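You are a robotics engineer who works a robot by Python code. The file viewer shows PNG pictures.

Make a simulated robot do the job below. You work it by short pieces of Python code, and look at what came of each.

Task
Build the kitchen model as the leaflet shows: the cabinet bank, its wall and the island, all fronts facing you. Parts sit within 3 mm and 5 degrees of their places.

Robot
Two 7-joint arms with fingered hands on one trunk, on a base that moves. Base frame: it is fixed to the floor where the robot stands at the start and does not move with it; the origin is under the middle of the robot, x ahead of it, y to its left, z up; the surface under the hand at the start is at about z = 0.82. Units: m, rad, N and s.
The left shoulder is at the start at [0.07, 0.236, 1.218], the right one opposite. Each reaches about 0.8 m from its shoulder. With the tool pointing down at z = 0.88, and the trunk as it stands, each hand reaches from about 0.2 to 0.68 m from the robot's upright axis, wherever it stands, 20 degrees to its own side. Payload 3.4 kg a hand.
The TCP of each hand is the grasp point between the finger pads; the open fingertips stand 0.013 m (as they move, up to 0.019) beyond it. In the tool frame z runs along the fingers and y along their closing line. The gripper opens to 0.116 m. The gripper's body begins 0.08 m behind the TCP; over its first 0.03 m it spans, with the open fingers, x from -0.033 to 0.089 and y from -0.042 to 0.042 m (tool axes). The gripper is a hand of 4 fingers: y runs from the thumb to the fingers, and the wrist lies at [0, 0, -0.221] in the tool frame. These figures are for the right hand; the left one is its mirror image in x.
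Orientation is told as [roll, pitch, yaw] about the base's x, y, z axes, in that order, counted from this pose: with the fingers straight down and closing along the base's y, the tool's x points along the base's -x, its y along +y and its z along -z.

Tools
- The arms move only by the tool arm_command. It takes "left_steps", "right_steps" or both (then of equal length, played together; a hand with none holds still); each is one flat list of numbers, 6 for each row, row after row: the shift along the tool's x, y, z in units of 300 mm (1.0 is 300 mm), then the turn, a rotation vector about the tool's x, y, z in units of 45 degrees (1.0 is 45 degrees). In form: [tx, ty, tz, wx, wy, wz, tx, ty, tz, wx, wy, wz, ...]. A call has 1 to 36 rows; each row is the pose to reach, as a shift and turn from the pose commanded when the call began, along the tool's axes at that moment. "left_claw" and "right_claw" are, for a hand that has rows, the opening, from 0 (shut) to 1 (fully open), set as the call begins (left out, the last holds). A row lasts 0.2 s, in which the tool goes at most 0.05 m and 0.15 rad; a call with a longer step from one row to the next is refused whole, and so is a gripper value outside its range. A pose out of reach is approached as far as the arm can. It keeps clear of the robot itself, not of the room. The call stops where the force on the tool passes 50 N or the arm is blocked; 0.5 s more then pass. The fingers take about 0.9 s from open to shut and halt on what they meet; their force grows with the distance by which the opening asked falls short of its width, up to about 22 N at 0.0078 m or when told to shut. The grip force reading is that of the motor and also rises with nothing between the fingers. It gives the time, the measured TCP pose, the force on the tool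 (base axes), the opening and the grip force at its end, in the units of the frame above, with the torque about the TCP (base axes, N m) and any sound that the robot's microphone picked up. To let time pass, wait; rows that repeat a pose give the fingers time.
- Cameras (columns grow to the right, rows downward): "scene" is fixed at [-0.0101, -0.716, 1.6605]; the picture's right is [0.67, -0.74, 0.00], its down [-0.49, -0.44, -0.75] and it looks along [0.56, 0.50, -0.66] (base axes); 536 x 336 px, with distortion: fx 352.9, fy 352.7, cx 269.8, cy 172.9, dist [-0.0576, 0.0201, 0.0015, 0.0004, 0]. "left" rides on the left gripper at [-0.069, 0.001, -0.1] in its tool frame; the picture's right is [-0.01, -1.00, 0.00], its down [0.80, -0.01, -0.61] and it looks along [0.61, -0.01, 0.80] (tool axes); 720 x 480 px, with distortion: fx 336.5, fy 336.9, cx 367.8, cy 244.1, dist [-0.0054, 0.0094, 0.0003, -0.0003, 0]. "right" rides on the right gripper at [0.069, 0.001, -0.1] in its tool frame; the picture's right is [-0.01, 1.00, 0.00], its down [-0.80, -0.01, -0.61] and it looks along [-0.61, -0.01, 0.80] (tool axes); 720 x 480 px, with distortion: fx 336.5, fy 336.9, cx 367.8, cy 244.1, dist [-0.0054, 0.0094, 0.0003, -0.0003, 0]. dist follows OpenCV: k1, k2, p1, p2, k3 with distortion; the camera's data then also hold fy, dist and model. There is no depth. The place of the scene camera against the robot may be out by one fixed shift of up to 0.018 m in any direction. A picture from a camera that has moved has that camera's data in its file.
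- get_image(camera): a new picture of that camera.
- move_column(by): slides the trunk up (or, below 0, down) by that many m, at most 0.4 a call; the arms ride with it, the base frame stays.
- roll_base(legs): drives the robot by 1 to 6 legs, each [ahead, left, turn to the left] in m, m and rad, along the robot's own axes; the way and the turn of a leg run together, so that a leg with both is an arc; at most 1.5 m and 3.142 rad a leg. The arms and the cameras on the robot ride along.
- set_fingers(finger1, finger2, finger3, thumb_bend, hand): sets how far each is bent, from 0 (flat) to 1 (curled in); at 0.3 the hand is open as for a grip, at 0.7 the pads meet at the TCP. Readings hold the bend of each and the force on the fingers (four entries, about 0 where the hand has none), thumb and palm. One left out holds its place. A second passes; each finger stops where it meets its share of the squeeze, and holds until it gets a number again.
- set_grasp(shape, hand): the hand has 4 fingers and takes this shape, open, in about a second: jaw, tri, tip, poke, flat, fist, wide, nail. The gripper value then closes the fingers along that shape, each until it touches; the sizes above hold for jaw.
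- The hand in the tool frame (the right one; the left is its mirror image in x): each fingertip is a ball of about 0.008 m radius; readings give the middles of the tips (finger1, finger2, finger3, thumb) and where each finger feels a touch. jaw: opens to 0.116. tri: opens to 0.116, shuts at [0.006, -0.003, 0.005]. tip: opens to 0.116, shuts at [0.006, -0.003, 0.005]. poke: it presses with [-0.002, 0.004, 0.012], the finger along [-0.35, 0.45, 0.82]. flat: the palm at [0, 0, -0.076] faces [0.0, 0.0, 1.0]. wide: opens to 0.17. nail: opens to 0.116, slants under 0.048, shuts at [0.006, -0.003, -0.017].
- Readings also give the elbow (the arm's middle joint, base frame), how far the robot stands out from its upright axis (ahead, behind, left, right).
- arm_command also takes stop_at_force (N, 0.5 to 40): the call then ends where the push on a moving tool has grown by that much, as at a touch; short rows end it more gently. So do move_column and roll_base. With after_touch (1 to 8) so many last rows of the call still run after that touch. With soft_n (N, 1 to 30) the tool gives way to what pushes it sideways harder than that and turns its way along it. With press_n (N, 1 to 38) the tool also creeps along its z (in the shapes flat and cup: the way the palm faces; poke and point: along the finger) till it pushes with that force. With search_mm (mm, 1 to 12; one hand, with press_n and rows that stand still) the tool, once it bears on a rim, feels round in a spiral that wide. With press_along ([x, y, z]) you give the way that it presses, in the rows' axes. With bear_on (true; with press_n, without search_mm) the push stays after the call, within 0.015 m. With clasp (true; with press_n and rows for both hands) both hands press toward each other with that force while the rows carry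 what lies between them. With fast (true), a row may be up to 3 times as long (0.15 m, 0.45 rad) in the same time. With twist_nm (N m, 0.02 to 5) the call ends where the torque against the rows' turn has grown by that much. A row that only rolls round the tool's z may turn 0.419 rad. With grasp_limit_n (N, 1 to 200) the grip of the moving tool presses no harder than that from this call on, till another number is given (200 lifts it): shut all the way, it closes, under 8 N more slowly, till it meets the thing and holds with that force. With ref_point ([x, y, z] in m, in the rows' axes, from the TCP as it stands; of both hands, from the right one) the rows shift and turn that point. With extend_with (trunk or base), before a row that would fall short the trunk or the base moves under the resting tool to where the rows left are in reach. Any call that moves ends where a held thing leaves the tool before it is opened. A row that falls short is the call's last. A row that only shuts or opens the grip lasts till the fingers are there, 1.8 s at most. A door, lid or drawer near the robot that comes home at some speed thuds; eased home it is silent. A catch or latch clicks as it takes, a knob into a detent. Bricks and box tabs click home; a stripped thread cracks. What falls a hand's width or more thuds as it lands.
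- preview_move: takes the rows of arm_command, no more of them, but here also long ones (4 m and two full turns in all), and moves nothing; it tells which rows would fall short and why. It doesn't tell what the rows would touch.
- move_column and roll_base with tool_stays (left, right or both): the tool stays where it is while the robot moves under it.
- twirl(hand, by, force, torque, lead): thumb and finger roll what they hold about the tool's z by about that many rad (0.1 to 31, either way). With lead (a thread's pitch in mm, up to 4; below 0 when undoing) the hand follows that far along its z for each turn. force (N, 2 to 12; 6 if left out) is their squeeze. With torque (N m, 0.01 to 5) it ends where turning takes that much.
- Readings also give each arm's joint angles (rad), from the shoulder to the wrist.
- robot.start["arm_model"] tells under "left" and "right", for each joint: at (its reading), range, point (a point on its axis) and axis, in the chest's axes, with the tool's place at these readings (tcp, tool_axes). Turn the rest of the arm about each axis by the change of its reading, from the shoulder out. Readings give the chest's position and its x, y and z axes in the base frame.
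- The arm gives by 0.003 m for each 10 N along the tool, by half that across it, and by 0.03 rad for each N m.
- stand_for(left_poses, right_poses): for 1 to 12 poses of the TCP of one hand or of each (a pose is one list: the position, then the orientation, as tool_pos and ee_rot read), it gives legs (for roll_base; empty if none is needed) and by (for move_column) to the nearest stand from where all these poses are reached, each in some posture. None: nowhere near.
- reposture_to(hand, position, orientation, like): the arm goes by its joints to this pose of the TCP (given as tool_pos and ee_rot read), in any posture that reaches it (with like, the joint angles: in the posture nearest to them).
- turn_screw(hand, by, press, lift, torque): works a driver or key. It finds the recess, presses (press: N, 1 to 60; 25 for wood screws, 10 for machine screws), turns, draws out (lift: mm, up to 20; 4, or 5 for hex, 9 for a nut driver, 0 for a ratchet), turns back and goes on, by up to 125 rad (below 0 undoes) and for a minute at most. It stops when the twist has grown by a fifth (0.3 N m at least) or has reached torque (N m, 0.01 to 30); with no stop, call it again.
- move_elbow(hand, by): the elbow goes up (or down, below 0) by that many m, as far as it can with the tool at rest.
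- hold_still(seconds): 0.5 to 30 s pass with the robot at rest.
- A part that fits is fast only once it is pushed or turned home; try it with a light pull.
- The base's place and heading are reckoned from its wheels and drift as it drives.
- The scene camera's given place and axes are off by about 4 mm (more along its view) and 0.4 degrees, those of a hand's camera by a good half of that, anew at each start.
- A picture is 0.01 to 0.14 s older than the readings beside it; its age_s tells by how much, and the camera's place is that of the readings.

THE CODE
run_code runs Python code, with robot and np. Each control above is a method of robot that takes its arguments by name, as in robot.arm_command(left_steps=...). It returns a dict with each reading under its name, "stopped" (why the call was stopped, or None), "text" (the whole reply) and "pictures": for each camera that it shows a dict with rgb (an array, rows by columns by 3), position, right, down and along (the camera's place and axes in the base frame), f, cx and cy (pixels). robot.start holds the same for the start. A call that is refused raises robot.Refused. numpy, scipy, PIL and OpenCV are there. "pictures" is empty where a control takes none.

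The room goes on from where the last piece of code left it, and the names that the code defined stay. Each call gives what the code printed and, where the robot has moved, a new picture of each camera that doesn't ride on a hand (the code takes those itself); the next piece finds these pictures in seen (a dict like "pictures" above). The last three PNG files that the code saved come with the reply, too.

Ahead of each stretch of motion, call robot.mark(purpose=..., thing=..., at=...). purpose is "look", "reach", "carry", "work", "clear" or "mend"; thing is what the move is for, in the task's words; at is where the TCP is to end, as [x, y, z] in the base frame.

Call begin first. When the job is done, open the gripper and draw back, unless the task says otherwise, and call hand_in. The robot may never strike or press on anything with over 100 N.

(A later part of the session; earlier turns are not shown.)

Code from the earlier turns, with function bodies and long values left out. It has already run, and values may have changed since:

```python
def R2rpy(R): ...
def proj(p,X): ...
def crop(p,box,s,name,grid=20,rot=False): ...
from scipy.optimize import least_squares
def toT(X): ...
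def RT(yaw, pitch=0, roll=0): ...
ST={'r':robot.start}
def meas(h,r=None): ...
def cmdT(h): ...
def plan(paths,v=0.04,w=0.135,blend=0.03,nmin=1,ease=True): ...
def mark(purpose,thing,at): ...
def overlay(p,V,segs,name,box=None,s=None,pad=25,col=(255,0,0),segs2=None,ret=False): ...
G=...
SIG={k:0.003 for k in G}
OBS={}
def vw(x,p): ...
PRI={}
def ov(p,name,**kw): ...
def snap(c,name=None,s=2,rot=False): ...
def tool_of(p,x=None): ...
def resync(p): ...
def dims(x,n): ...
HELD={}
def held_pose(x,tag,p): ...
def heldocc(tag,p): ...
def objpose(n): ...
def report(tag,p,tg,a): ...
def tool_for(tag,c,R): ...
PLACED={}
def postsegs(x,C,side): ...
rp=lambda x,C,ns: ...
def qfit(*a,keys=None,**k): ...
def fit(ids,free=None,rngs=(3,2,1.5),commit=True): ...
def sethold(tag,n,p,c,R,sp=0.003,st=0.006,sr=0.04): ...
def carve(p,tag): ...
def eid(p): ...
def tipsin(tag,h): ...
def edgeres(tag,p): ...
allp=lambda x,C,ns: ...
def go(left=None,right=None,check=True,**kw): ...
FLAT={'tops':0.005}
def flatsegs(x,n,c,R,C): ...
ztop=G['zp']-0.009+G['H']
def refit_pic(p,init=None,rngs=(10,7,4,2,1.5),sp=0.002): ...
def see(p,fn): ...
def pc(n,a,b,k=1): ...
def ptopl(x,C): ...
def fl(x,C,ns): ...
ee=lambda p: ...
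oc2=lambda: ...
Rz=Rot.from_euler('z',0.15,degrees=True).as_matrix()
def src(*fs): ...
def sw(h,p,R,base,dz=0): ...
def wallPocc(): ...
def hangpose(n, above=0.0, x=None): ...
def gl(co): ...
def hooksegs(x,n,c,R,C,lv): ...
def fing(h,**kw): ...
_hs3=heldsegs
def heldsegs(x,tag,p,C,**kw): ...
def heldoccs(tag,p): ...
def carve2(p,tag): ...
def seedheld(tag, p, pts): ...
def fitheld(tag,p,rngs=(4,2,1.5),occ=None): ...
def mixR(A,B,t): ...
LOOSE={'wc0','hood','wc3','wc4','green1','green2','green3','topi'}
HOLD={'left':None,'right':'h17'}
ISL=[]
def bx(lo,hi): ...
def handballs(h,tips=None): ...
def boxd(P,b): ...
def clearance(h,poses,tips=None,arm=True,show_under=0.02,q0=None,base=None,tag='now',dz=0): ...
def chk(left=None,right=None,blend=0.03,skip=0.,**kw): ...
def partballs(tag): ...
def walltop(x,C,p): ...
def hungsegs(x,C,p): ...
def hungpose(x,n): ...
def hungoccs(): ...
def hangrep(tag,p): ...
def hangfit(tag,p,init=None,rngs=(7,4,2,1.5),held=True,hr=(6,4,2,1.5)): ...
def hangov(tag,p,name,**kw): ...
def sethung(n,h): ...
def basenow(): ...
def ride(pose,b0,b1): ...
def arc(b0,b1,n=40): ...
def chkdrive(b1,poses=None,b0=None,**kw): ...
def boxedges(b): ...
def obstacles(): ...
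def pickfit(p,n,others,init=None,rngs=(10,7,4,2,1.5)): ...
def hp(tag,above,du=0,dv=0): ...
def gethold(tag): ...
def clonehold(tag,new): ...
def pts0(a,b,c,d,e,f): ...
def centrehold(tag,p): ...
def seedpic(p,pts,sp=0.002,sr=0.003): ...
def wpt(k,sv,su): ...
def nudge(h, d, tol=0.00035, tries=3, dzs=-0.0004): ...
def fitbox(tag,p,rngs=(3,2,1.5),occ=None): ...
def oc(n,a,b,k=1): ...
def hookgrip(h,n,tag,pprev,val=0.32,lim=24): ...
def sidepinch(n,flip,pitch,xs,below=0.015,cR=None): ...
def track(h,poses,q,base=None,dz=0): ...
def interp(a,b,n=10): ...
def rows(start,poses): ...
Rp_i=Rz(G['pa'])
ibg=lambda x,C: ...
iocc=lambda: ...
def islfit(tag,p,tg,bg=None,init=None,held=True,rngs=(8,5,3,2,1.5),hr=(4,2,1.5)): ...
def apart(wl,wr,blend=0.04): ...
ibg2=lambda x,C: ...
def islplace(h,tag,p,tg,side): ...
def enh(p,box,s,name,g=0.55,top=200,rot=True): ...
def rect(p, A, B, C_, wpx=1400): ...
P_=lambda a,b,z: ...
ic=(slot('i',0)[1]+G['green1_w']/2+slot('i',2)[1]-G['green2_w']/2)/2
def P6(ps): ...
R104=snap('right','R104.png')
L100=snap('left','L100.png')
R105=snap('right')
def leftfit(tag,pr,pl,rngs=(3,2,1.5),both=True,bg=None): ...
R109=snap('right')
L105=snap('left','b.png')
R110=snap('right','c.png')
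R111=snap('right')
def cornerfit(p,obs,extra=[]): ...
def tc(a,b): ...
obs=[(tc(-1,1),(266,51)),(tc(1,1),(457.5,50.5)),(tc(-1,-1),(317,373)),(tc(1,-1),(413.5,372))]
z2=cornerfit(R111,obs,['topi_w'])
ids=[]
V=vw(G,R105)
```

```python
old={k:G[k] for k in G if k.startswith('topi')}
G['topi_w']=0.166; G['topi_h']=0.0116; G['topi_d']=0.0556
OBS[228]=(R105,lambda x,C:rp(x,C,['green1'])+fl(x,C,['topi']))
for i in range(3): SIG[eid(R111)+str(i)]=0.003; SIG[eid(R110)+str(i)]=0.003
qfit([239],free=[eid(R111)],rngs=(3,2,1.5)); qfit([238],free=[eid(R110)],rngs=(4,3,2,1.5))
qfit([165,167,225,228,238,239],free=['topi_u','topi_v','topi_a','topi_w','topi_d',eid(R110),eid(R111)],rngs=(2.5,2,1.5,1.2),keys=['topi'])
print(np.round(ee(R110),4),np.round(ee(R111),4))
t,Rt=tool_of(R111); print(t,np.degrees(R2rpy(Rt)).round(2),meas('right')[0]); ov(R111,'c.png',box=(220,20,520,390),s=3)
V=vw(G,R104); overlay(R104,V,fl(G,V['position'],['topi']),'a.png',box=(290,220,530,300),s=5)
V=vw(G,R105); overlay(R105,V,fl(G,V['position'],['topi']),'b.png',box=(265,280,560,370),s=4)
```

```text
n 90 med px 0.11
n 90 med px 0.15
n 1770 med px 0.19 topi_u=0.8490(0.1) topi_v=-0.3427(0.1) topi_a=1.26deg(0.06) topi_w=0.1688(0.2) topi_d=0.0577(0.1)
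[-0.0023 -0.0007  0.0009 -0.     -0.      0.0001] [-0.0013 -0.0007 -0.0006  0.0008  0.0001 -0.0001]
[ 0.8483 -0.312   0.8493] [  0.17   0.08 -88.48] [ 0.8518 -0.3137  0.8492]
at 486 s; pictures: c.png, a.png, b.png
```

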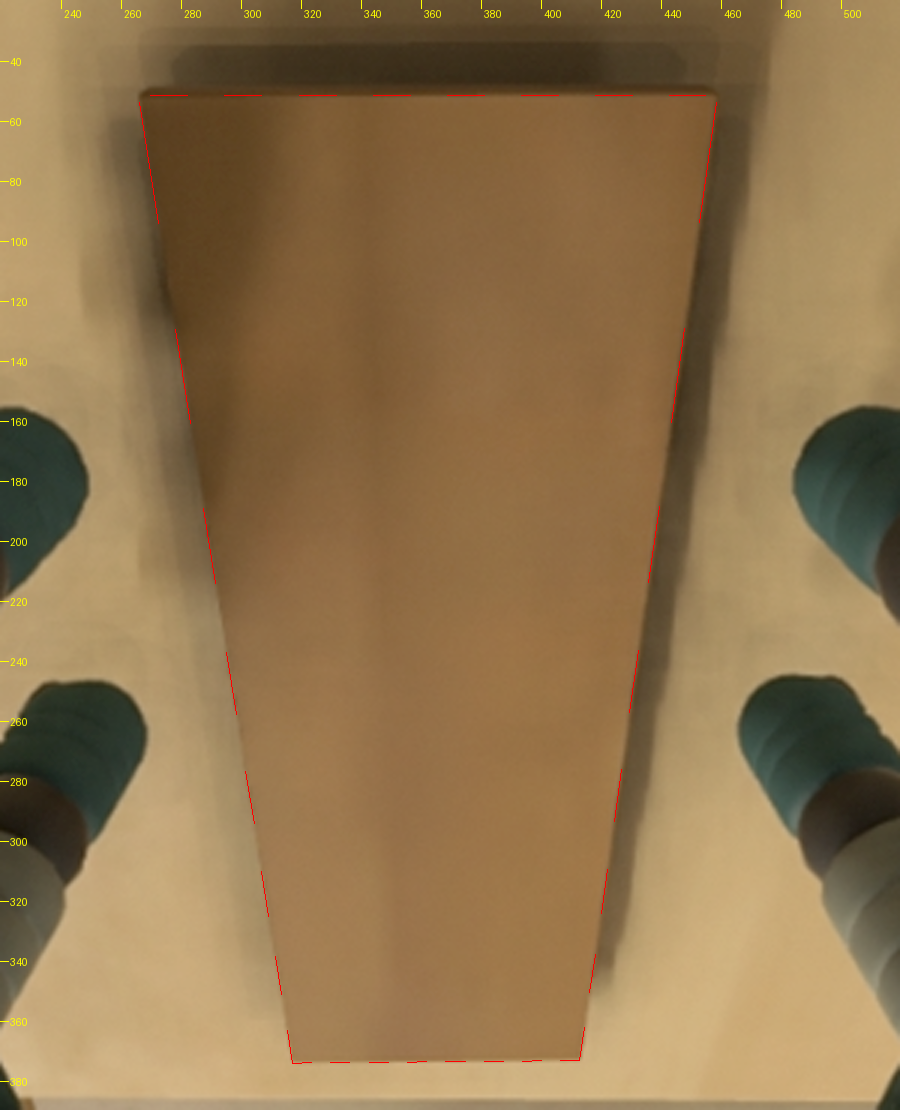

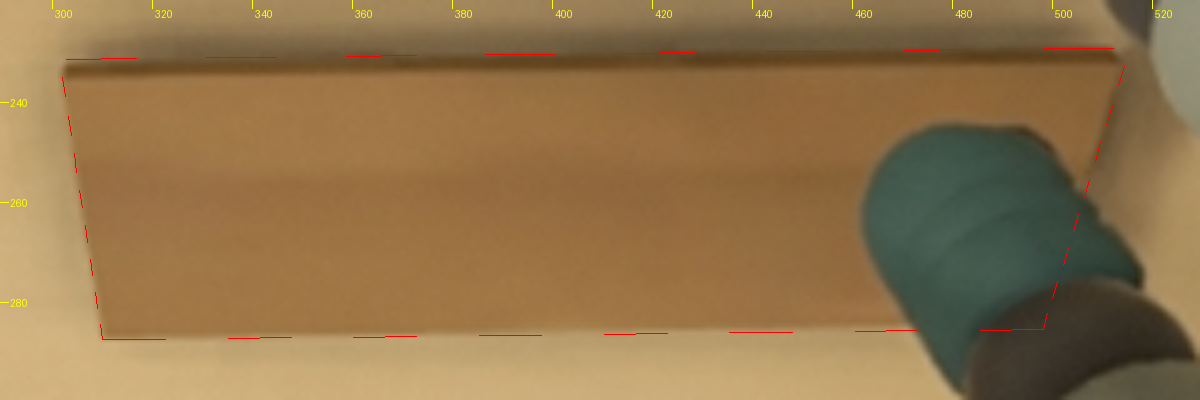

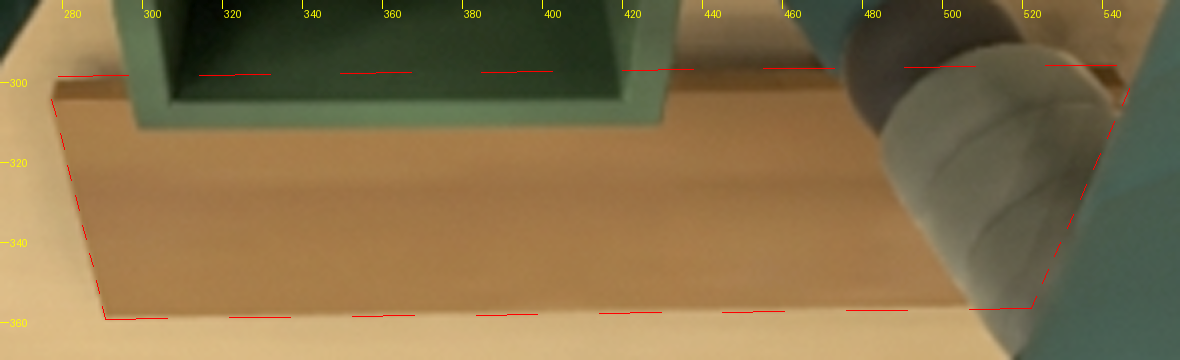

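```python
_fs0=flatsegs
def flatsegs(x,n,c,R,C):
    S=_fs0(x,n,c,R,C)
    if n=='topi':
        d,w,h=dims(x,n); l=R.T@(C-c); P_=lambda a,b,z:c+R@np.array([a,b,z])
        if 0<l[1]-w/2<0.04: S[1]=(P_(-d/2,w/2,h),P_(d/2,w/2,h))
    return S
qfit([165,167,225,228,238,239],free=['topi_u','topi_v','topi_a','topi_w','topi_d',eid(R110),eid(R111)],rngs=(2,1.5,1.2),keys=['topi'])
ct,Rtp=objpose('topi'); at_=np.degrees(G['topi_a']); Rgt=RT(at_-90,0); pgt=ct+Rtp@[0,0.026,0]+[0,0,0.0135]
resync(R111)
go(right=[(pgt+[0,0,0.006],Rgt),(pgt+[0,0,-0.005],Rgt)],v=0.004,blend=0.002,stop_at_force=2.5)
print(ST['r']['right_fingertips'],ST['r']['right_finger forces'])
R112=snap('right'); see(R112,lambda x,C:fl(x,C,['topi'])); 
for i in range(6): G[eid(R112)+str(i)]=ee(R111)[i]
ov(R112,'a.png',box=(120,0,620,420),s=2)
```

```text
n 1783 med px 0.18 topi_u=0.8488(0.1) topi_v=-0.3427(0.1) topi_a=1.29deg(0.06) topi_w=0.1691(0.2) topi_d=0.0569(0.2)
tool by camera [ 0.8482 -0.3152  0.8476] [  0.17   0.12 -88.45]
!! off by right 0.0051
NOTE ["right joints allow a turn about the tool's z of: [2.793, -3.142]", 'stops so far: 1, the hardest at 56 N']
right T [ 0.8523 -0.3151  0.8319] rpy [  0.2   0.2 -88.4] F [0.5 0.2 1.9] Tq [-0.01  0.08 -0.02] open 0.077 gf 0.1 q [1.157, 0.724, -1.372, 0.716, 1.429, -1.283, 0.159] stop None
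[[0.0192, 0.0478, 0.0042], [-0.0189, 0.0477, 0.0055], [-0.0193, -0.0475, 0.0035], [0.0185, -0.047, 0.0039]] [0.0, 0.2, 1.4, 0.1, 0.3, 0.0]
pic 240 right
at 487 s; pictures: scene, a.png
```

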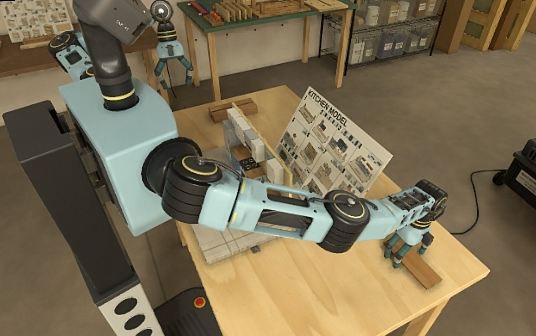

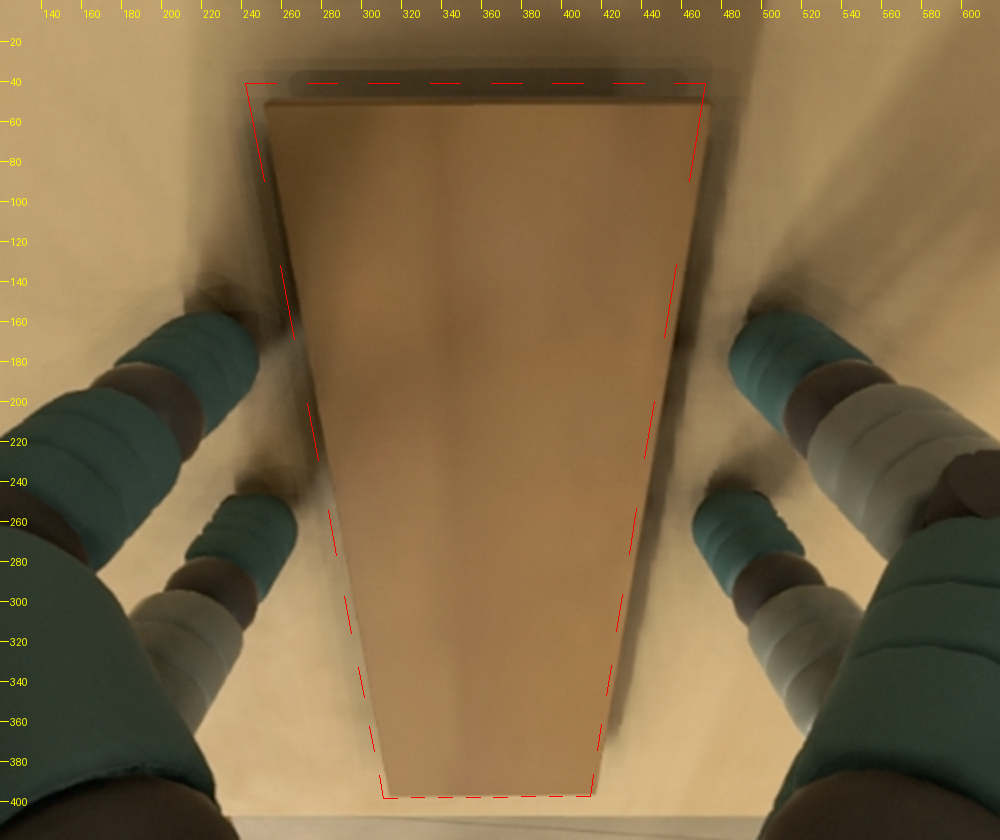

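```python
crop(R112,(240,30,490,70),5,'b.png'); crop(R112,(295,380,435,410),8,'c.png')
obs=[(tc(-1,1),(251.8,51.2)),(tc(1,1),(474,50.5)),(tc(-1,-1),(313.5,397.3)),(tc(1,-1),(416.5,396.5))]
def cornerfit2(p,obs,extra=[],zt_=None):
    ks=[eid(p)+str(i) for i in range(6)]+extra
    def f(z):
        x=dict(G); x.update(zip(ks,z)); r=[proj(vw(x,p),X(x))[0]-uv for X,uv in obs]
        return np.r_[np.concatenate(r),z[:3]/0.01,z[3:6]/0.003,[] if zt_ is None else [(tool_of(p,x)[0][2]-zt_)/0.0003]]
    s=least_squares(f,[G[k] for k in ks]); x=dict(G); x.update(zip(ks,s.x)); print(s.x.round(4),s.fun.round(2),tool_of(p,x)[0]); return dict(zip(ks,s.x))
z1=cornerfit2(R112,obs); z2=cornerfit2(R112,obs,['topi_w','topi_d'],0.8333); z3=cornerfit2(R112,obs,['topi_w'])
```

```text
[-0.0029  0.0002 -0.0002  0.0001 -0.0005  0.0007] [-0.13 -0.39 -0.15  0.31  0.91  0.15 -0.3   0.04 -0.29  0.02 -0.02  0.03 -0.17  0.23] [ 0.848  -0.3147  0.8332]
[-0.0029  0.0004 -0.0003 -0.0007 -0.0005  0.0007  0.169   0.0572] [-0.33 -0.31  0.05  0.39  0.72 -0.02 -0.11 -0.13 -0.29  0.04 -0.03 -0.22 -0.16  0.23 -0.  ] [ 0.848  -0.3147  0.8333]
[-0.0029  0.0005  0.0002 -0.0007 -0.0005  0.0007  0.1684] [-0.33 -0.31  0.05  0.39  0.72 -0.02 -0.11 -0.13 -0.29  0.05  0.02 -0.22 -0.16  0.23] [ 0.848  -0.3151  0.8329]
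at 487 s; pictures: b.png, c.png
```

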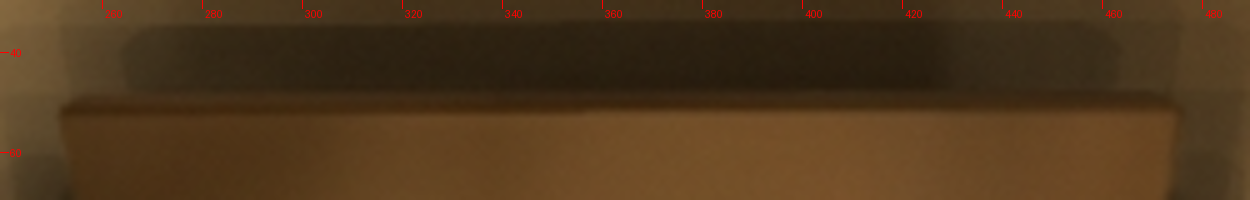

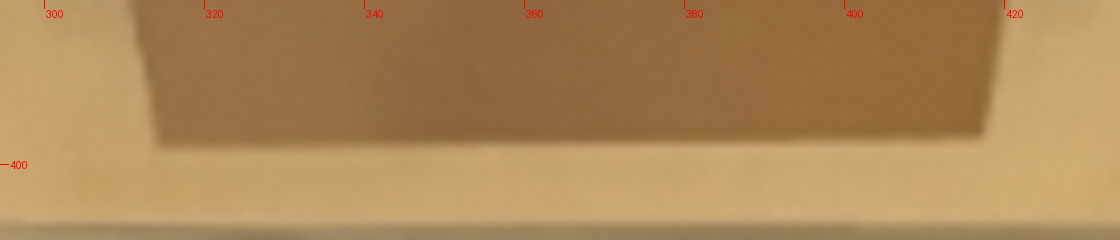

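```python
G.update(z2); t2,R2_=resync(R112)
go(right=[(t2+[0.0004,0,0.0019],R2_)],v=0.003,blend=0,right_claw=0.36,grasp_limit_n=12,hold=4)
r=ST['r']; print(r['right_fingertips'],r['right_finger forces'],r.get('right_touch'))
R113=snap('right'); see(R113,lambda x,C:[])
for i in range(6): G[eid(R113)+str(i)]=ee(R112)[i]
sethold('h25','topi',R113,*objpose('topi'))
fitbox('h25',R113,rngs=(5,3,2,1.5)); report('h25',R113,objpose('topi')[0],G['topi_a']); tipsin('h25','right'); ov(R113,'a.png',box=(120,0,620,420),s=2)
```

```text
tool by camera [ 0.848  -0.3147  0.8333] [  0.16   0.07 -88.44]
NOTE ["right joints allow a turn about the tool's z of: [2.793, -3.142]", 'stops so far: 1, the hardest at 56 N']
right T [ 0.8512 -0.314   0.8333] rpy [  0.1  -0.1 -88.5] F [ 1.2 -0.3  2.1] Tq [-0.01 -0.01  0.01] open 0.052 gf 11.7 q [1.159, 0.724, -1.374, 0.721, 1.426, -1.286, 0.164] stop None
[[0.0193, 0.0351, 0.0053], [-0.0185, 0.0349, 0.0053], [-0.0193, -0.0347, 0.0056], [0.0187, -0.0334, 0.0041]] [11.4, 10.5, 10.0, 0.0, 10.9, 0.1] [[0.0188, 0.0309, 0.0056], [-0.0184, 0.03, 0.0047], [-0.0194, -0.0289, 0.0051], [0.0192, -0.0281, 0.0032]]
pic 241 right
n 74 med px 0.15 h25_p0=-0.0281(0.1) h25_r0=-0.0002(5.6) h25_p1=0.0014(0.1) h25_r1=0.0037(15.3) h25_p2=0.0121(0.2) h25_r2=-0.0156(1.5)
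edge res [-0.2, 0.0, 0.0, -1.2]
part bottom [ 0.8484 -0.3436  0.8225] minus target [-0.4 -0.8  1.6] rot [-0.01  0.21 -0.89]
tips in part [[32.8, 48.0, 7.0], [33.3, 10.2, 7.0], [-36.3, 8.1, 6.3], [-35.7, 46.1, 7.7]]
at 489 s; pictures: scene, a.png
```

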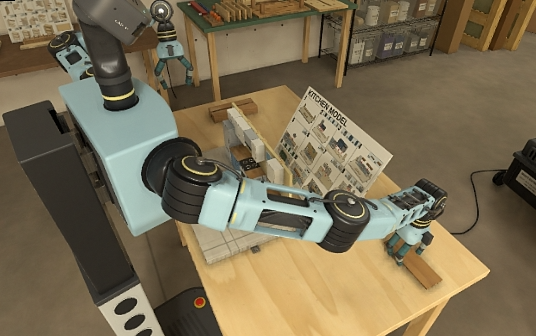

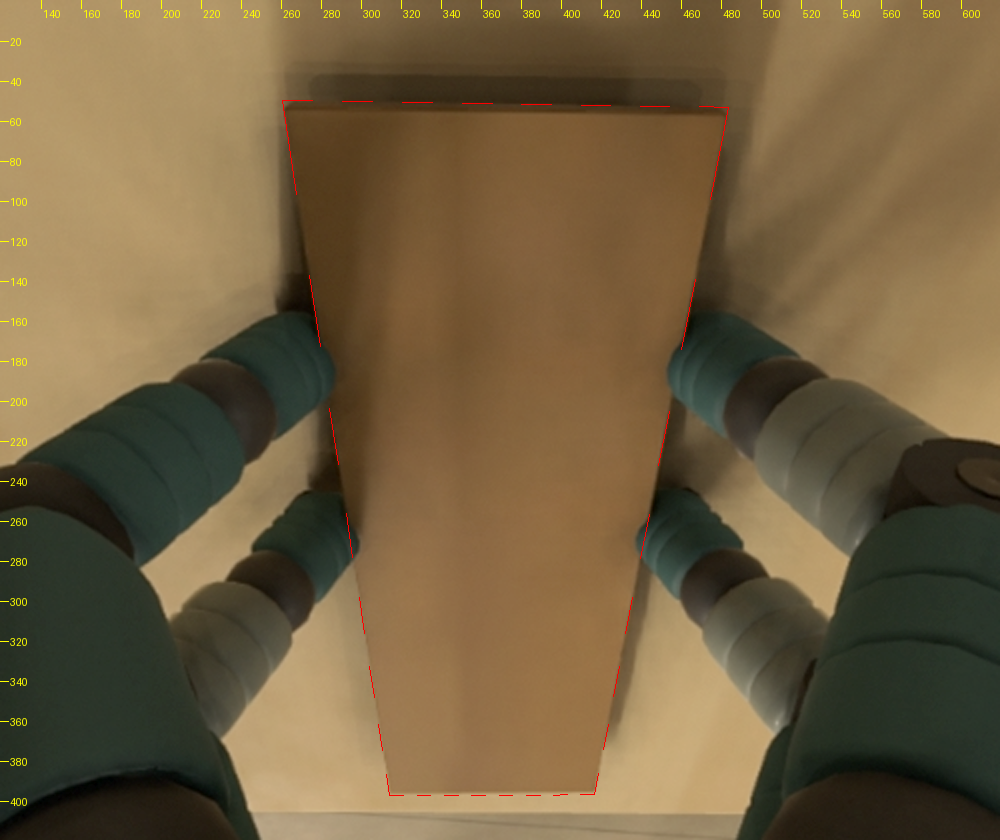

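```python
def hc(tag,p,a,b):
    def f(x):
        c_,R_=held_pose(x,tag,p); d,w,h=dims(x,HELD[tag][0]); return (c_+R_@np.array([a*d/2,b*w/2,h]))[None]
    return f
def heldcorner(tag,p,uvs):
    ks=[f'{tag}_p{i}' for i in range(3)]+[f'{tag}_r{i}' for i in range(3)]; z0=np.array([G[k] for k in ks])
    obs=[(hc(tag,p,a,b),uv) for (a,b),uv in zip([(-1,1),(1,1),(-1,-1),(1,-1)],uvs) if uv is not None]
    def f(z):
        x=dict(G); x.update(zip(ks,z)); return np.r_[np.concatenate([proj(vw(x,p),X(x))[0]-uv for X,uv in obs]),(z-z0)[:3]/0.005,(z-z0)[3:]/0.01]
    s=least_squares(f,z0); print(s.x.round(4),s.fun.round(2)); G.update(zip(ks,s.x))
heldcorner('h25',R113,[(261.5,54),(482.5,57),(314.5,395.8),(416.5,395.5)])
fitbox('h25',R113,rngs=(1.5,1.2)); report('h25',R113,objpose('topi')[0],G['topi_a']); tipsin('h25','right'); ov(R113,'a.png',box=(220,20,520,420),s=3)
HOLD['right']='h25'; LOOSE.discard('topi'); t3,R3_=resync(R113)
tgi=np.array([0.4233,ic,ztop]); print(tgi)
ph,Rh=tool_for('h25',tgi+[0,0,0.022],Rp_i); print(ph,np.degrees(R2rpy(Rh)))
bN=basenow()
pathc=[(t3+[-0.004,0,0.05],R3_),(np.array([0.72,-0.30,0.98]),R3_),(np.array([0.60,-0.19,1.075]),Rh),(np.array([0.53,-0.07,1.08]),Rh),(np.array([0.45,0.04,1.05]),Rh),(ph+[0,-0.01,0.03],Rh),(ph,Rh)]
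chk(right=pathc,blend=0.03,skip=0.03,show_under=0.05)
S,n=plan({'right':pathc},0.025,0.1,0.03)
r=robot.preview_move(right_steps=rows(cmdT('right'),S['right'][:36])); print(n,r['text'][:200])
print([sw('right',p_,R_,bN) for p_,R_ in S['right']])
```

```text
[-0.029   0.0013  0.013   0.0049  0.003  -0.0153] [ 0.08 -0.19 -0.12  0.07  0.37  0.23 -0.29  0.04 -0.18 -0.01  0.18  0.51 -0.07  0.03]
n 65 med px 0.05 h25_p0=-0.0277(0.9) h25_r0=0.0070(12.3) h25_p1=0.0013(0.2) h25_r1=0.0072(5.9) h25_p2=0.0120(0.6) h25_r2=-0.0144(4.2)
edge res [0.0, 1.1, 0.1, -0.0]
part bottom [ 0.8483 -0.3432  0.8226] minus target [-0.5 -0.4  1.7] rot [ 0.4   0.41 -0.82]
tips in part [[33.0, 47.6, 6.7], [33.4, 9.8, 7.0], [-36.2, 7.8, 6.0], [-35.5, 45.8, 7.2]]
tool by camera [ 0.8463 -0.3155  0.8345] [  0.17  -0.05 -88.54]
[0.4233 0.1374 0.9107]
[0.4215 0.1651 0.9445] [  0.5784  -0.451  -89.0708]
right clearance mm {'green1': (21.3, 'f1', 1.0), 'green3': (21.7, 'f3', 1.0), 'green2': (22.3, 'part', 1.0), 'table': (29.1, 'f3', 0.0), 'leaflet': (37.9, 'palm', 0.1), 'wall': (38.0, 'part', 0.53), 'wc4': (39.7, 'part', 0.58)}
35 every row is in reach
right fingertips at the last pose, as now bent (base frame): [[0.504, 0.006, 0.94], [0.491, -0.03, 0.94], [0.426, -0.006, 0.94], [0.44, 0.029, 0.94]]
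[0.549, 0.539, 0.522, 0.501, 0.479, 0.458, 0.437, 0.416, 0.396, 0.378, 0.36, 0.344, 0.329, 0.315, 0.302, 0.291, 0.282, 0.276, 0.272, 0.27, 0.27, 0.271, 0.272, 0.275, 0.28, 0.287, 0.296, 0.308, 0.323, 0.339, 0.356, 0.374, 0.391, 0.405, 0.409]
at 489 s; pictures: scene, a.png
```

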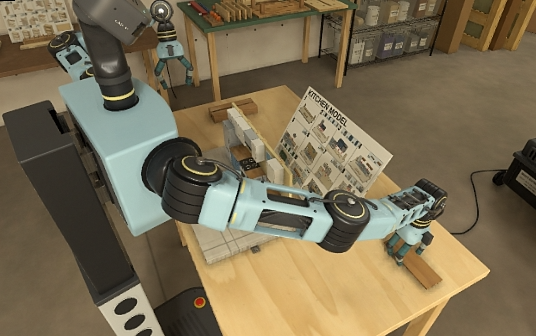

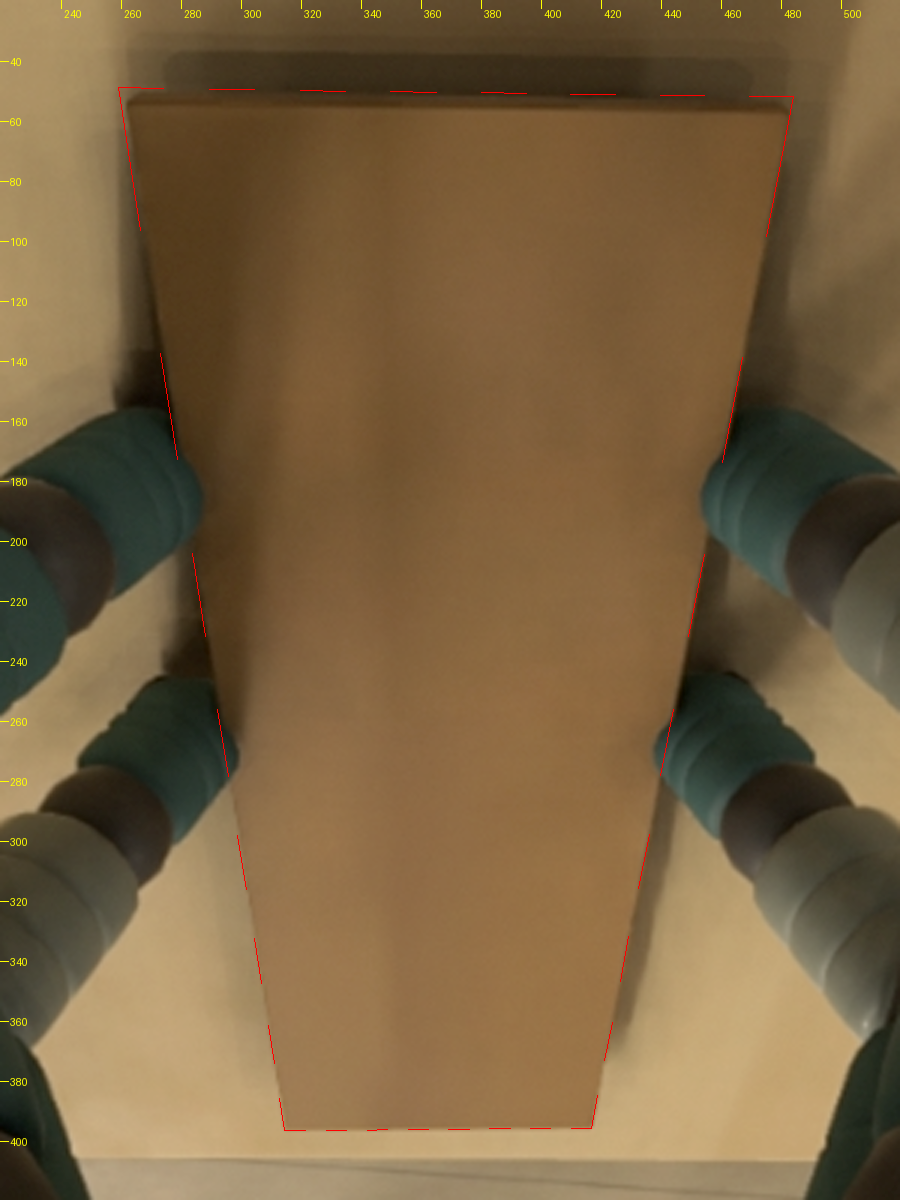

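```python
heldcorner('h25',R113,[(261.5,54),(482.5,57),(314.5,395.8),(416.5,395.5)])
ph,Rh=tool_for('h25',tgi+[0,0,0.022],Rp_i)
pathc=[(t3+[-0.004,0,0.05],R3_),(np.array([0.72,-0.305,0.98]),R3_),(np.array([0.59,-0.20,1.075]),Rh),(np.array([0.515,-0.07,1.08]),Rh),(np.array([0.445,0.04,1.05]),Rh),(ph+[0,-0.01,0.03],Rh),(ph,Rh)]
chk(right=pathc,blend=0.03,skip=0.03,show_under=0.05)
mark('carry','island worktop',tool_for('h25',tgi+[0,0,-0.007],Rp_i)[0])
go(right=pathc,v=0.03,w=0.12,blend=0.03,hold=1)
print('elbow',toT(np.array(ST['r']['right_elbow'])))
R114=snap('right','a.png'); L106=snap('left','b.png')
```

```text
[-0.029   0.0013  0.013   0.0061  0.0054 -0.0153] [-0.06 -0.11  0.03  0.08  0.38  0.24 -0.31 -0.18 -0.26  0.01  0.19 -0.09 -0.18 -0.09]
right clearance mm {'green1': (22.2, 'f1', 1.0), 'green2': (22.3, 'part', 1.0), 'green3': (22.3, 'part', 1.0), 'table': (29.2, 'f3', 0.0), 'leaflet': (40.0, 'palm', 0.1), 'wc4': (41.5, 'part', 0.58), 'wall': (42.7, 'part', 0.53)}
!! off by right 0.0078
NOTE ["right joints allow a turn about the tool's z of: [0.873, -5.061]", 'stops so far: 1, the hardest at 56 N']
right T [0.4282 0.1697 0.9435] rpy [  0.3  -0.5 -89. ] F [ 0.7 -0.1 -0.2] Tq [0.03 0.02 0.02] open 0.0517 gf 12.4 q [1.428, -0.164, -1.677, 1.758, 1.414, -1.524, 2.121] stop None
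elbow [ 0.5626 -0.1046  1.1865]
pic 242 right
pic 243 left
at 496 s; pictures: scene, a.png, b.png
```

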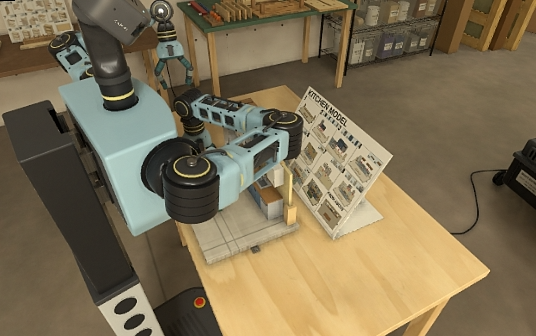

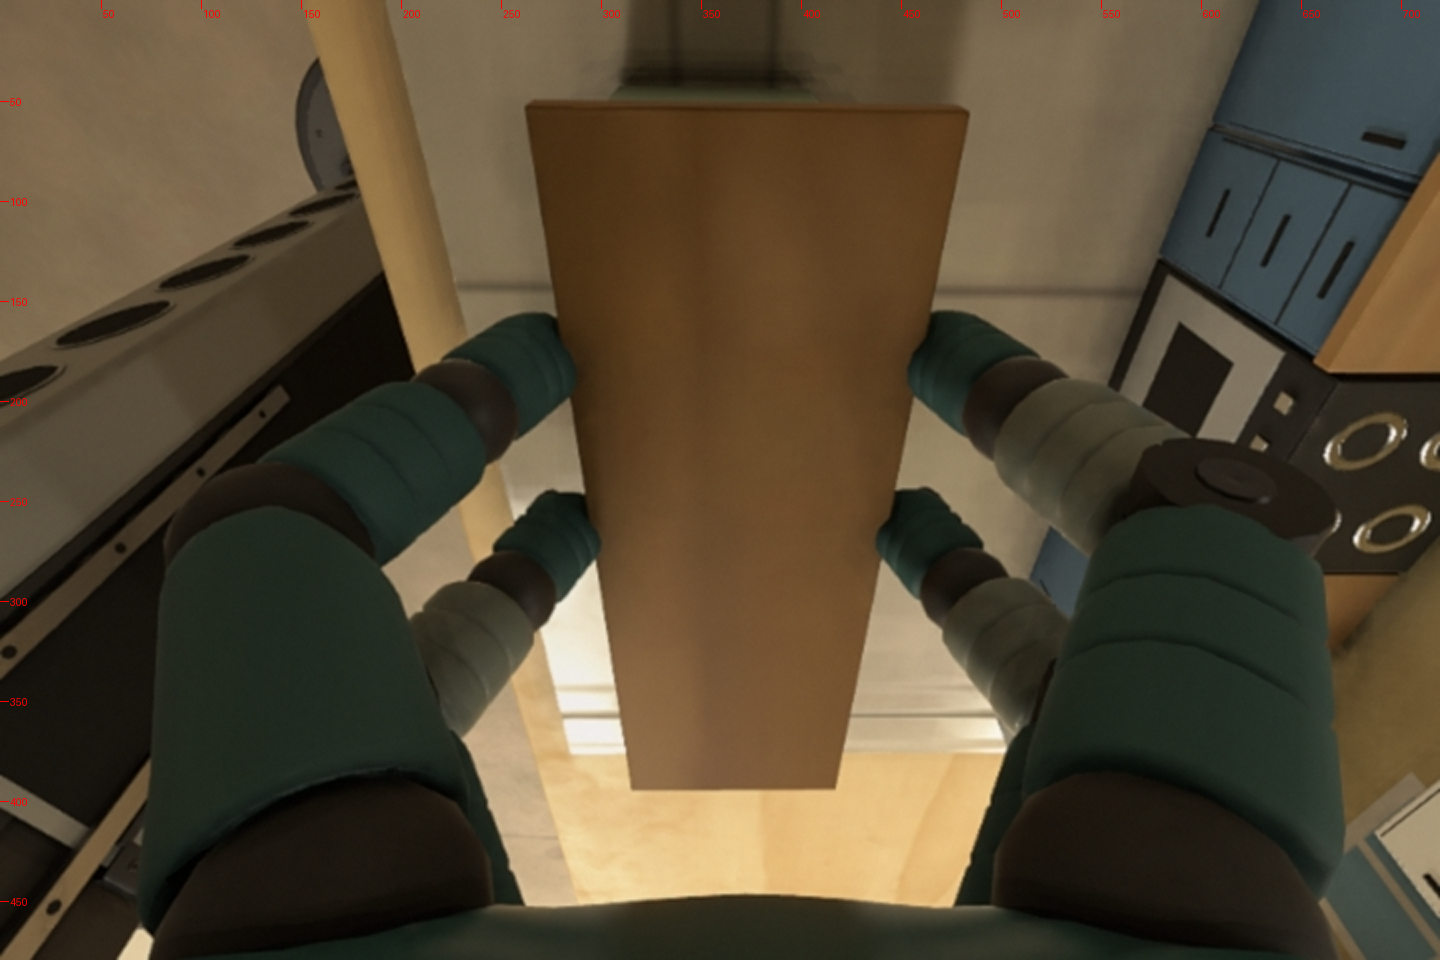

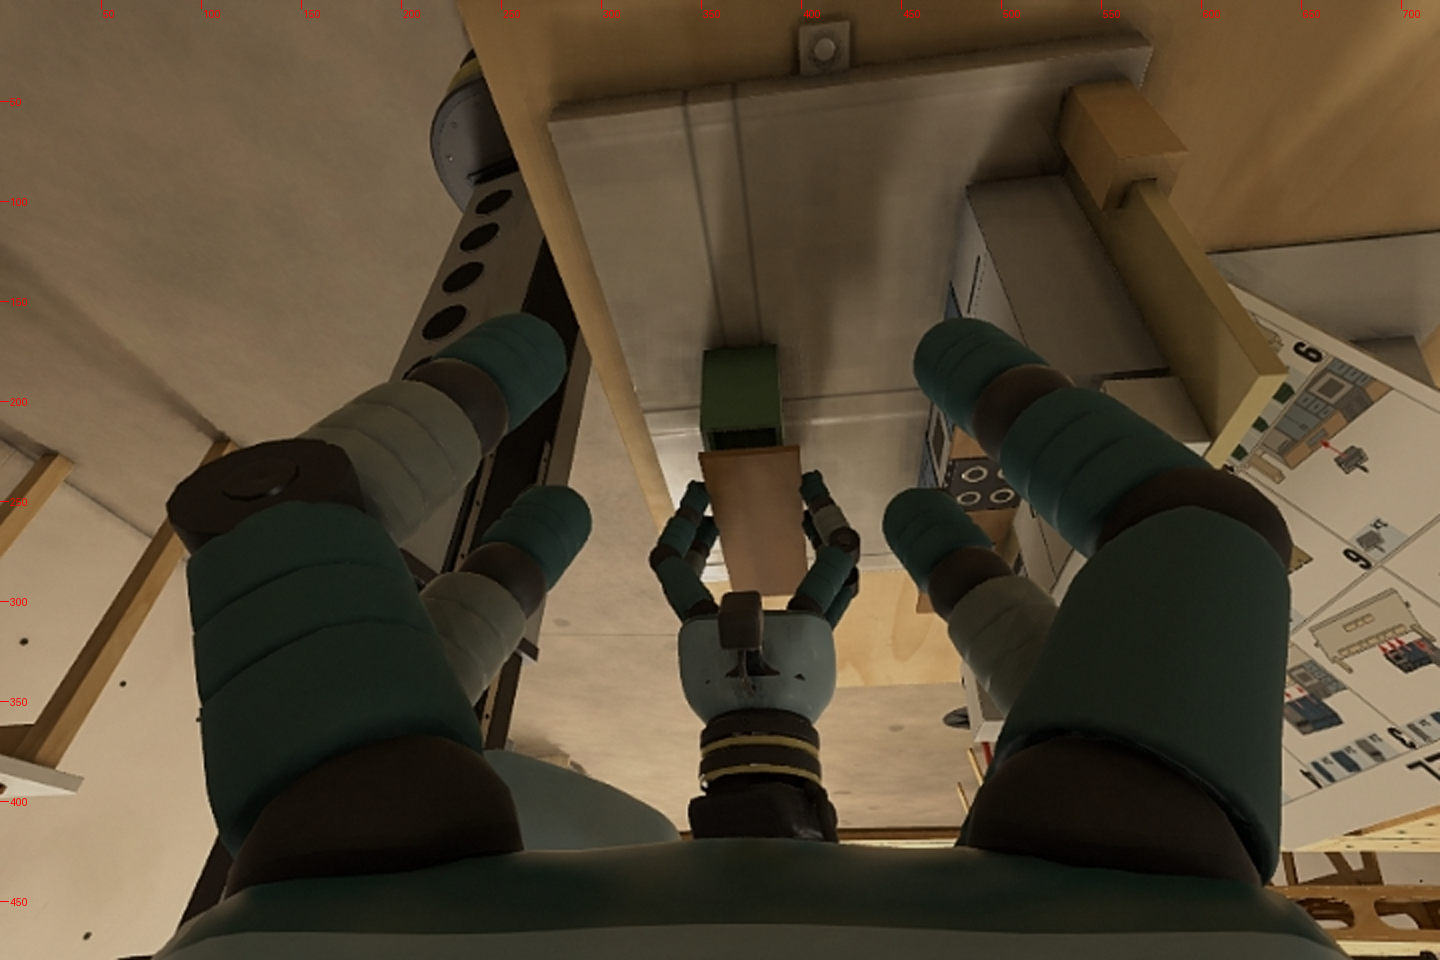

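```python
see(R114,lambda x,C:[])
heldcorner('h25',R114,[(263,53.3),(484,56.3),(315.5,394.6),(417.3,394.2)])
carve(R114,'h25')
def fithold(tag,p,rngs=(1.5,1.2)):
    for i in range(3): SIG[f'{tag}_r{i}']=0.01; PRI[f'{tag}_r{i}']=G[f'{tag}_r{i}']; SIG[f'{tag}_p{i}']=0.002; PRI[f'{tag}_p{i}']=G[f'{tag}_p{i}']
    OBS[p['id']]=(p,lambda x,C:heldsegs(x,tag,p,C)); p['occ']=lambda:[]
    qfit([p['id']],free=[tag+'_'],rngs=rngs,keys=[tag]); edgeres(tag,p)
fithold('h25',R114); ov(R114,'a.png',box=(220,20,520,420),s=3)
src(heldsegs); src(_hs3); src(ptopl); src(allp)
print(PLACED)
```

```text
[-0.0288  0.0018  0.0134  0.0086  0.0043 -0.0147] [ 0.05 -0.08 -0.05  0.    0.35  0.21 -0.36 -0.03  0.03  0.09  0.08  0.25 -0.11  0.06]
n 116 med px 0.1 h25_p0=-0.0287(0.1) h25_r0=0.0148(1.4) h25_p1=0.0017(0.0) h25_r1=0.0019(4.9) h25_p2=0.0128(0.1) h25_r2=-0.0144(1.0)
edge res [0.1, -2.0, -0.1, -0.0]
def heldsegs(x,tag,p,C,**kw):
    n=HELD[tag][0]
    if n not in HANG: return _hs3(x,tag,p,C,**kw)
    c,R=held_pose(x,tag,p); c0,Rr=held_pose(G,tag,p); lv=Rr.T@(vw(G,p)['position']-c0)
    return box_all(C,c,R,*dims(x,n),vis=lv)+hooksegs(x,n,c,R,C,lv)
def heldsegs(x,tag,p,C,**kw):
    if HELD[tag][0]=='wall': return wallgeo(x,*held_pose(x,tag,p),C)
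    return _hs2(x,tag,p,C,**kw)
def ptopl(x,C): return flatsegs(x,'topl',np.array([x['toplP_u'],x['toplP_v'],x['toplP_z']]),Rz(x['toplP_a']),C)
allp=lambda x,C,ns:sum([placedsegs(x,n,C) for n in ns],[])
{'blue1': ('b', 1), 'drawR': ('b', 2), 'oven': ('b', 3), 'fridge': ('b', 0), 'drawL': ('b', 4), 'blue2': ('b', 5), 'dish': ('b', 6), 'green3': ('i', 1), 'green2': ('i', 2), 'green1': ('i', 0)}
at 496 s; pictures: a.png
```

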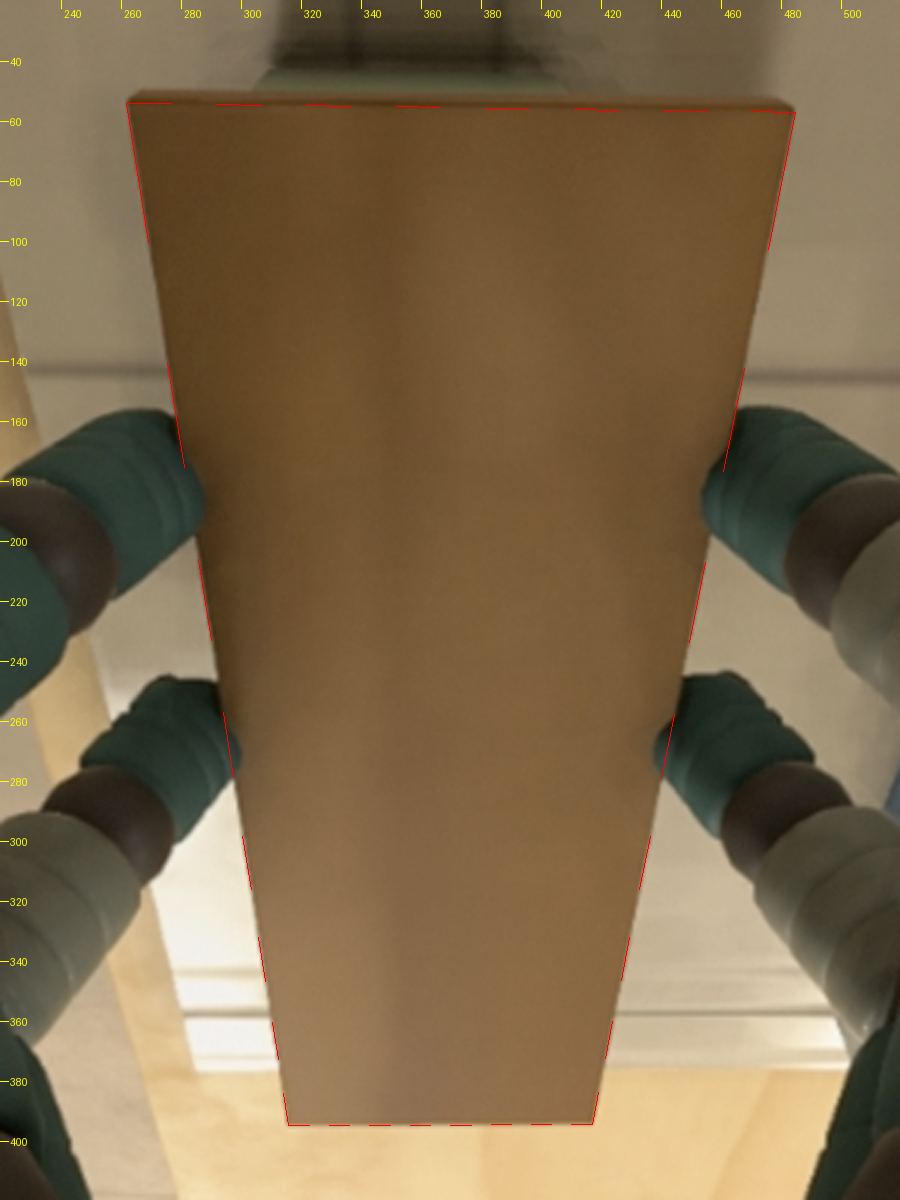

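```python
ptops=lambda x,C: flatsegs(x,'tops',np.array([x['topsP_u'],x['topsP_v'],x['topsP_z']]),Rz(x['topsP_a']),C)
tbg=lambda x,C:allp(x,C,['green1','oven','drawR','blue1'])+ptops(x,C)
OBS[R114['id']]=(R114,tbg); R114['occ']=lambda:[heldocc('h25',R114)]+iocc()+oc2()+hungoccs()
for i in range(6): G[eid(R114)+str(i)]=ee(R109)[i]*0.5; SIG[eid(R114)+str(i)]=0.003
hangov('h25',R114,'a.png',box=(200,0,720,420),s=2)
# left camera
see(L106,lambda x,C:allp(x,C,['green1','fridge'])+postsegs(x,C,'l') if False else OBS[L100['id']][1](x,C))
for i in range(6): G[eid(L106)+str(i)]=ee(L105)[i]; SIG[eid(L106)+str(i)]=0.002
L106['occ']=lambda:[heldocc('h25',R114)]+iocc()+oc2()+hungoccs()
qfit([L106['id']],free=[eid(L106)],rngs=(4,3,2,1.5)); print(np.round(ee(L106),4))
V=vw(G,L106); overlay(L106,V,OBS[L106['id']][1](G,V['position']),'b.png',segs2=heldsegs(G,'h25',R114,V['position']),box=(320,160,440,310),s=7)
report('h25',R114,tgi,G['pa'])
```

```text
n 259 med px 0.36
[-0.0014 -0.0006 -0.0004  0.0001 -0.0013  0.0024]
part bottom [0.4281 0.1403 0.9316] minus target [ 4.8  2.9 20.9] rot [ 0.35 -0.17  0.12]
at 496 s; pictures: a.png, b.png
```

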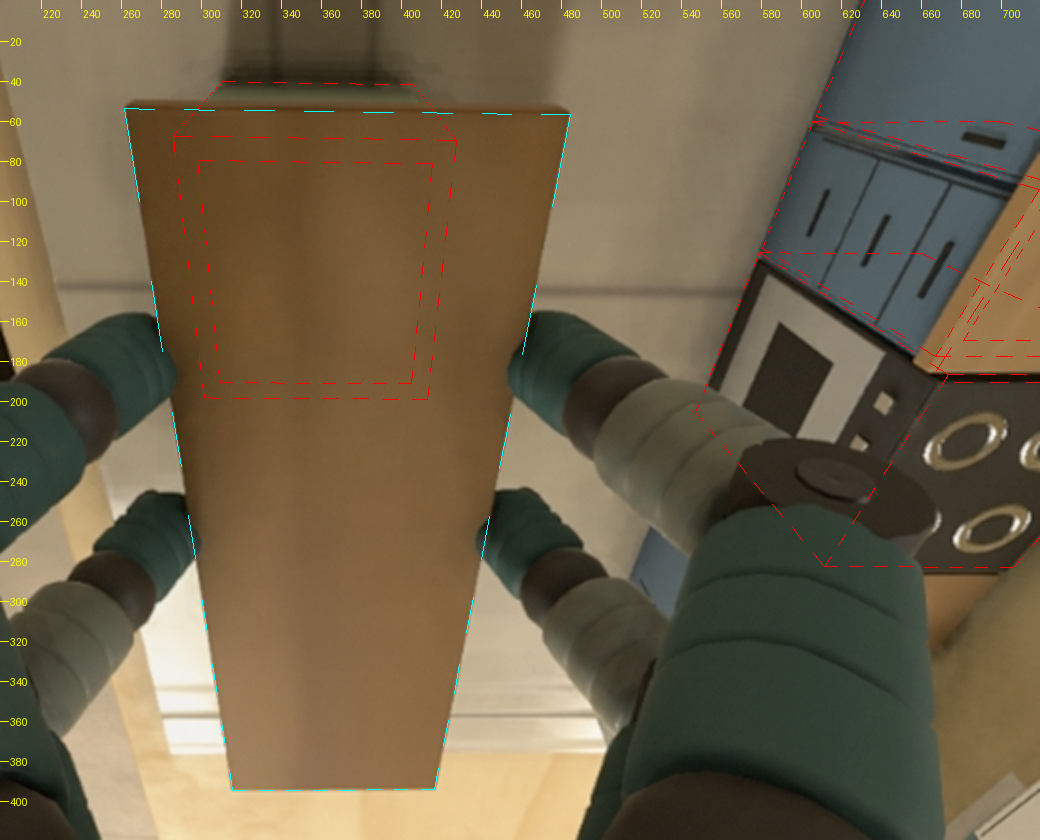

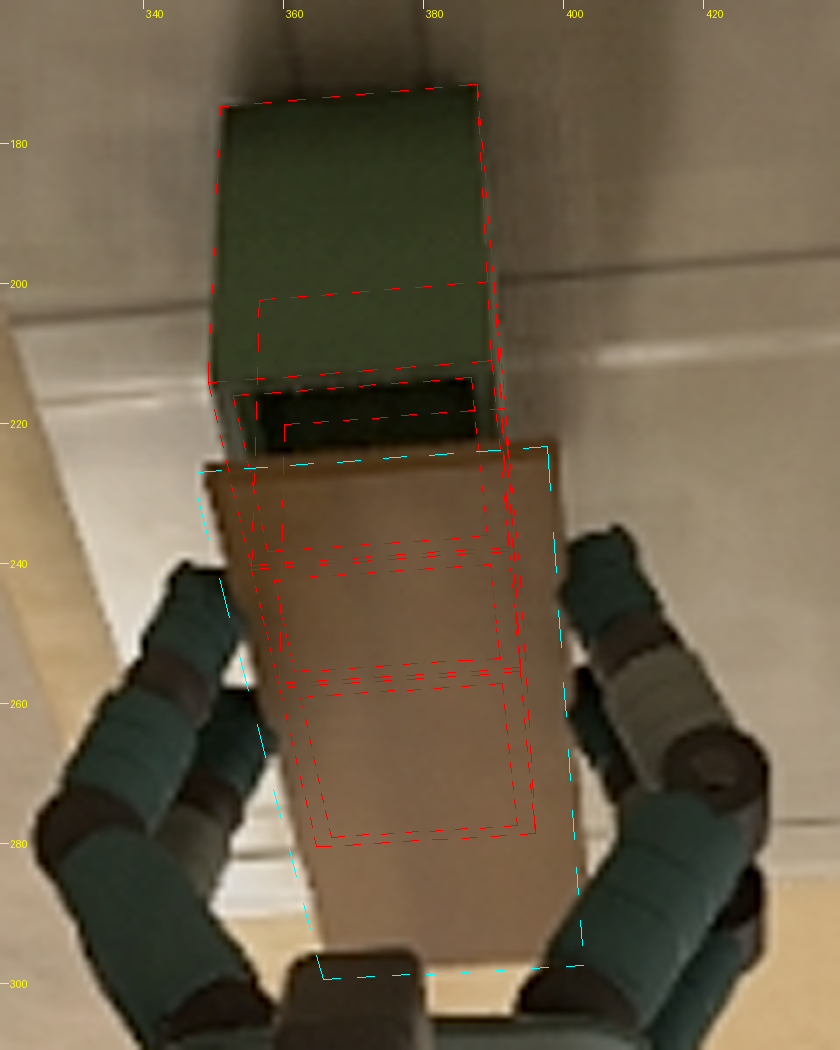

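```python
def fitleft(pl,pr,tag,init):
    see(pl,OBS[L100['id']][1]); pl['occ']=lambda:[heldocc(tag,pr)]+iocc()+oc2()+hungoccs()
    for i in range(6): G[eid(pl)+str(i)]=init[i]; PRI[eid(pl)+str(i)]=init[i]; SIG[eid(pl)+str(i)]=0.002
    qfit([pl['id']],free=[eid(pl)],rngs=(2,1.5,1.2)); print('eL',np.round(ee(pl),4))
# seed the left camera from green1's corners
obsL=[((lambda x:pc('green1',-1,1,0)[None]),(351.6,175.0)),((lambda x:pc('green1',1,1,0)[None]),(388.3,172.0)),((lambda x:pc('green1',-1,1,1)[None]),(349.9,214.8)),((lambda x:pc('green1',1,1,1)[None]),(390.2,211.7))]
crop(L106,(335,160,410,240),12,'c.png',grid=10)
ov(L106,'a.png',box=(440,10,660,250),s=4)
```

```text
at 496 s; pictures: c.png, a.png
```

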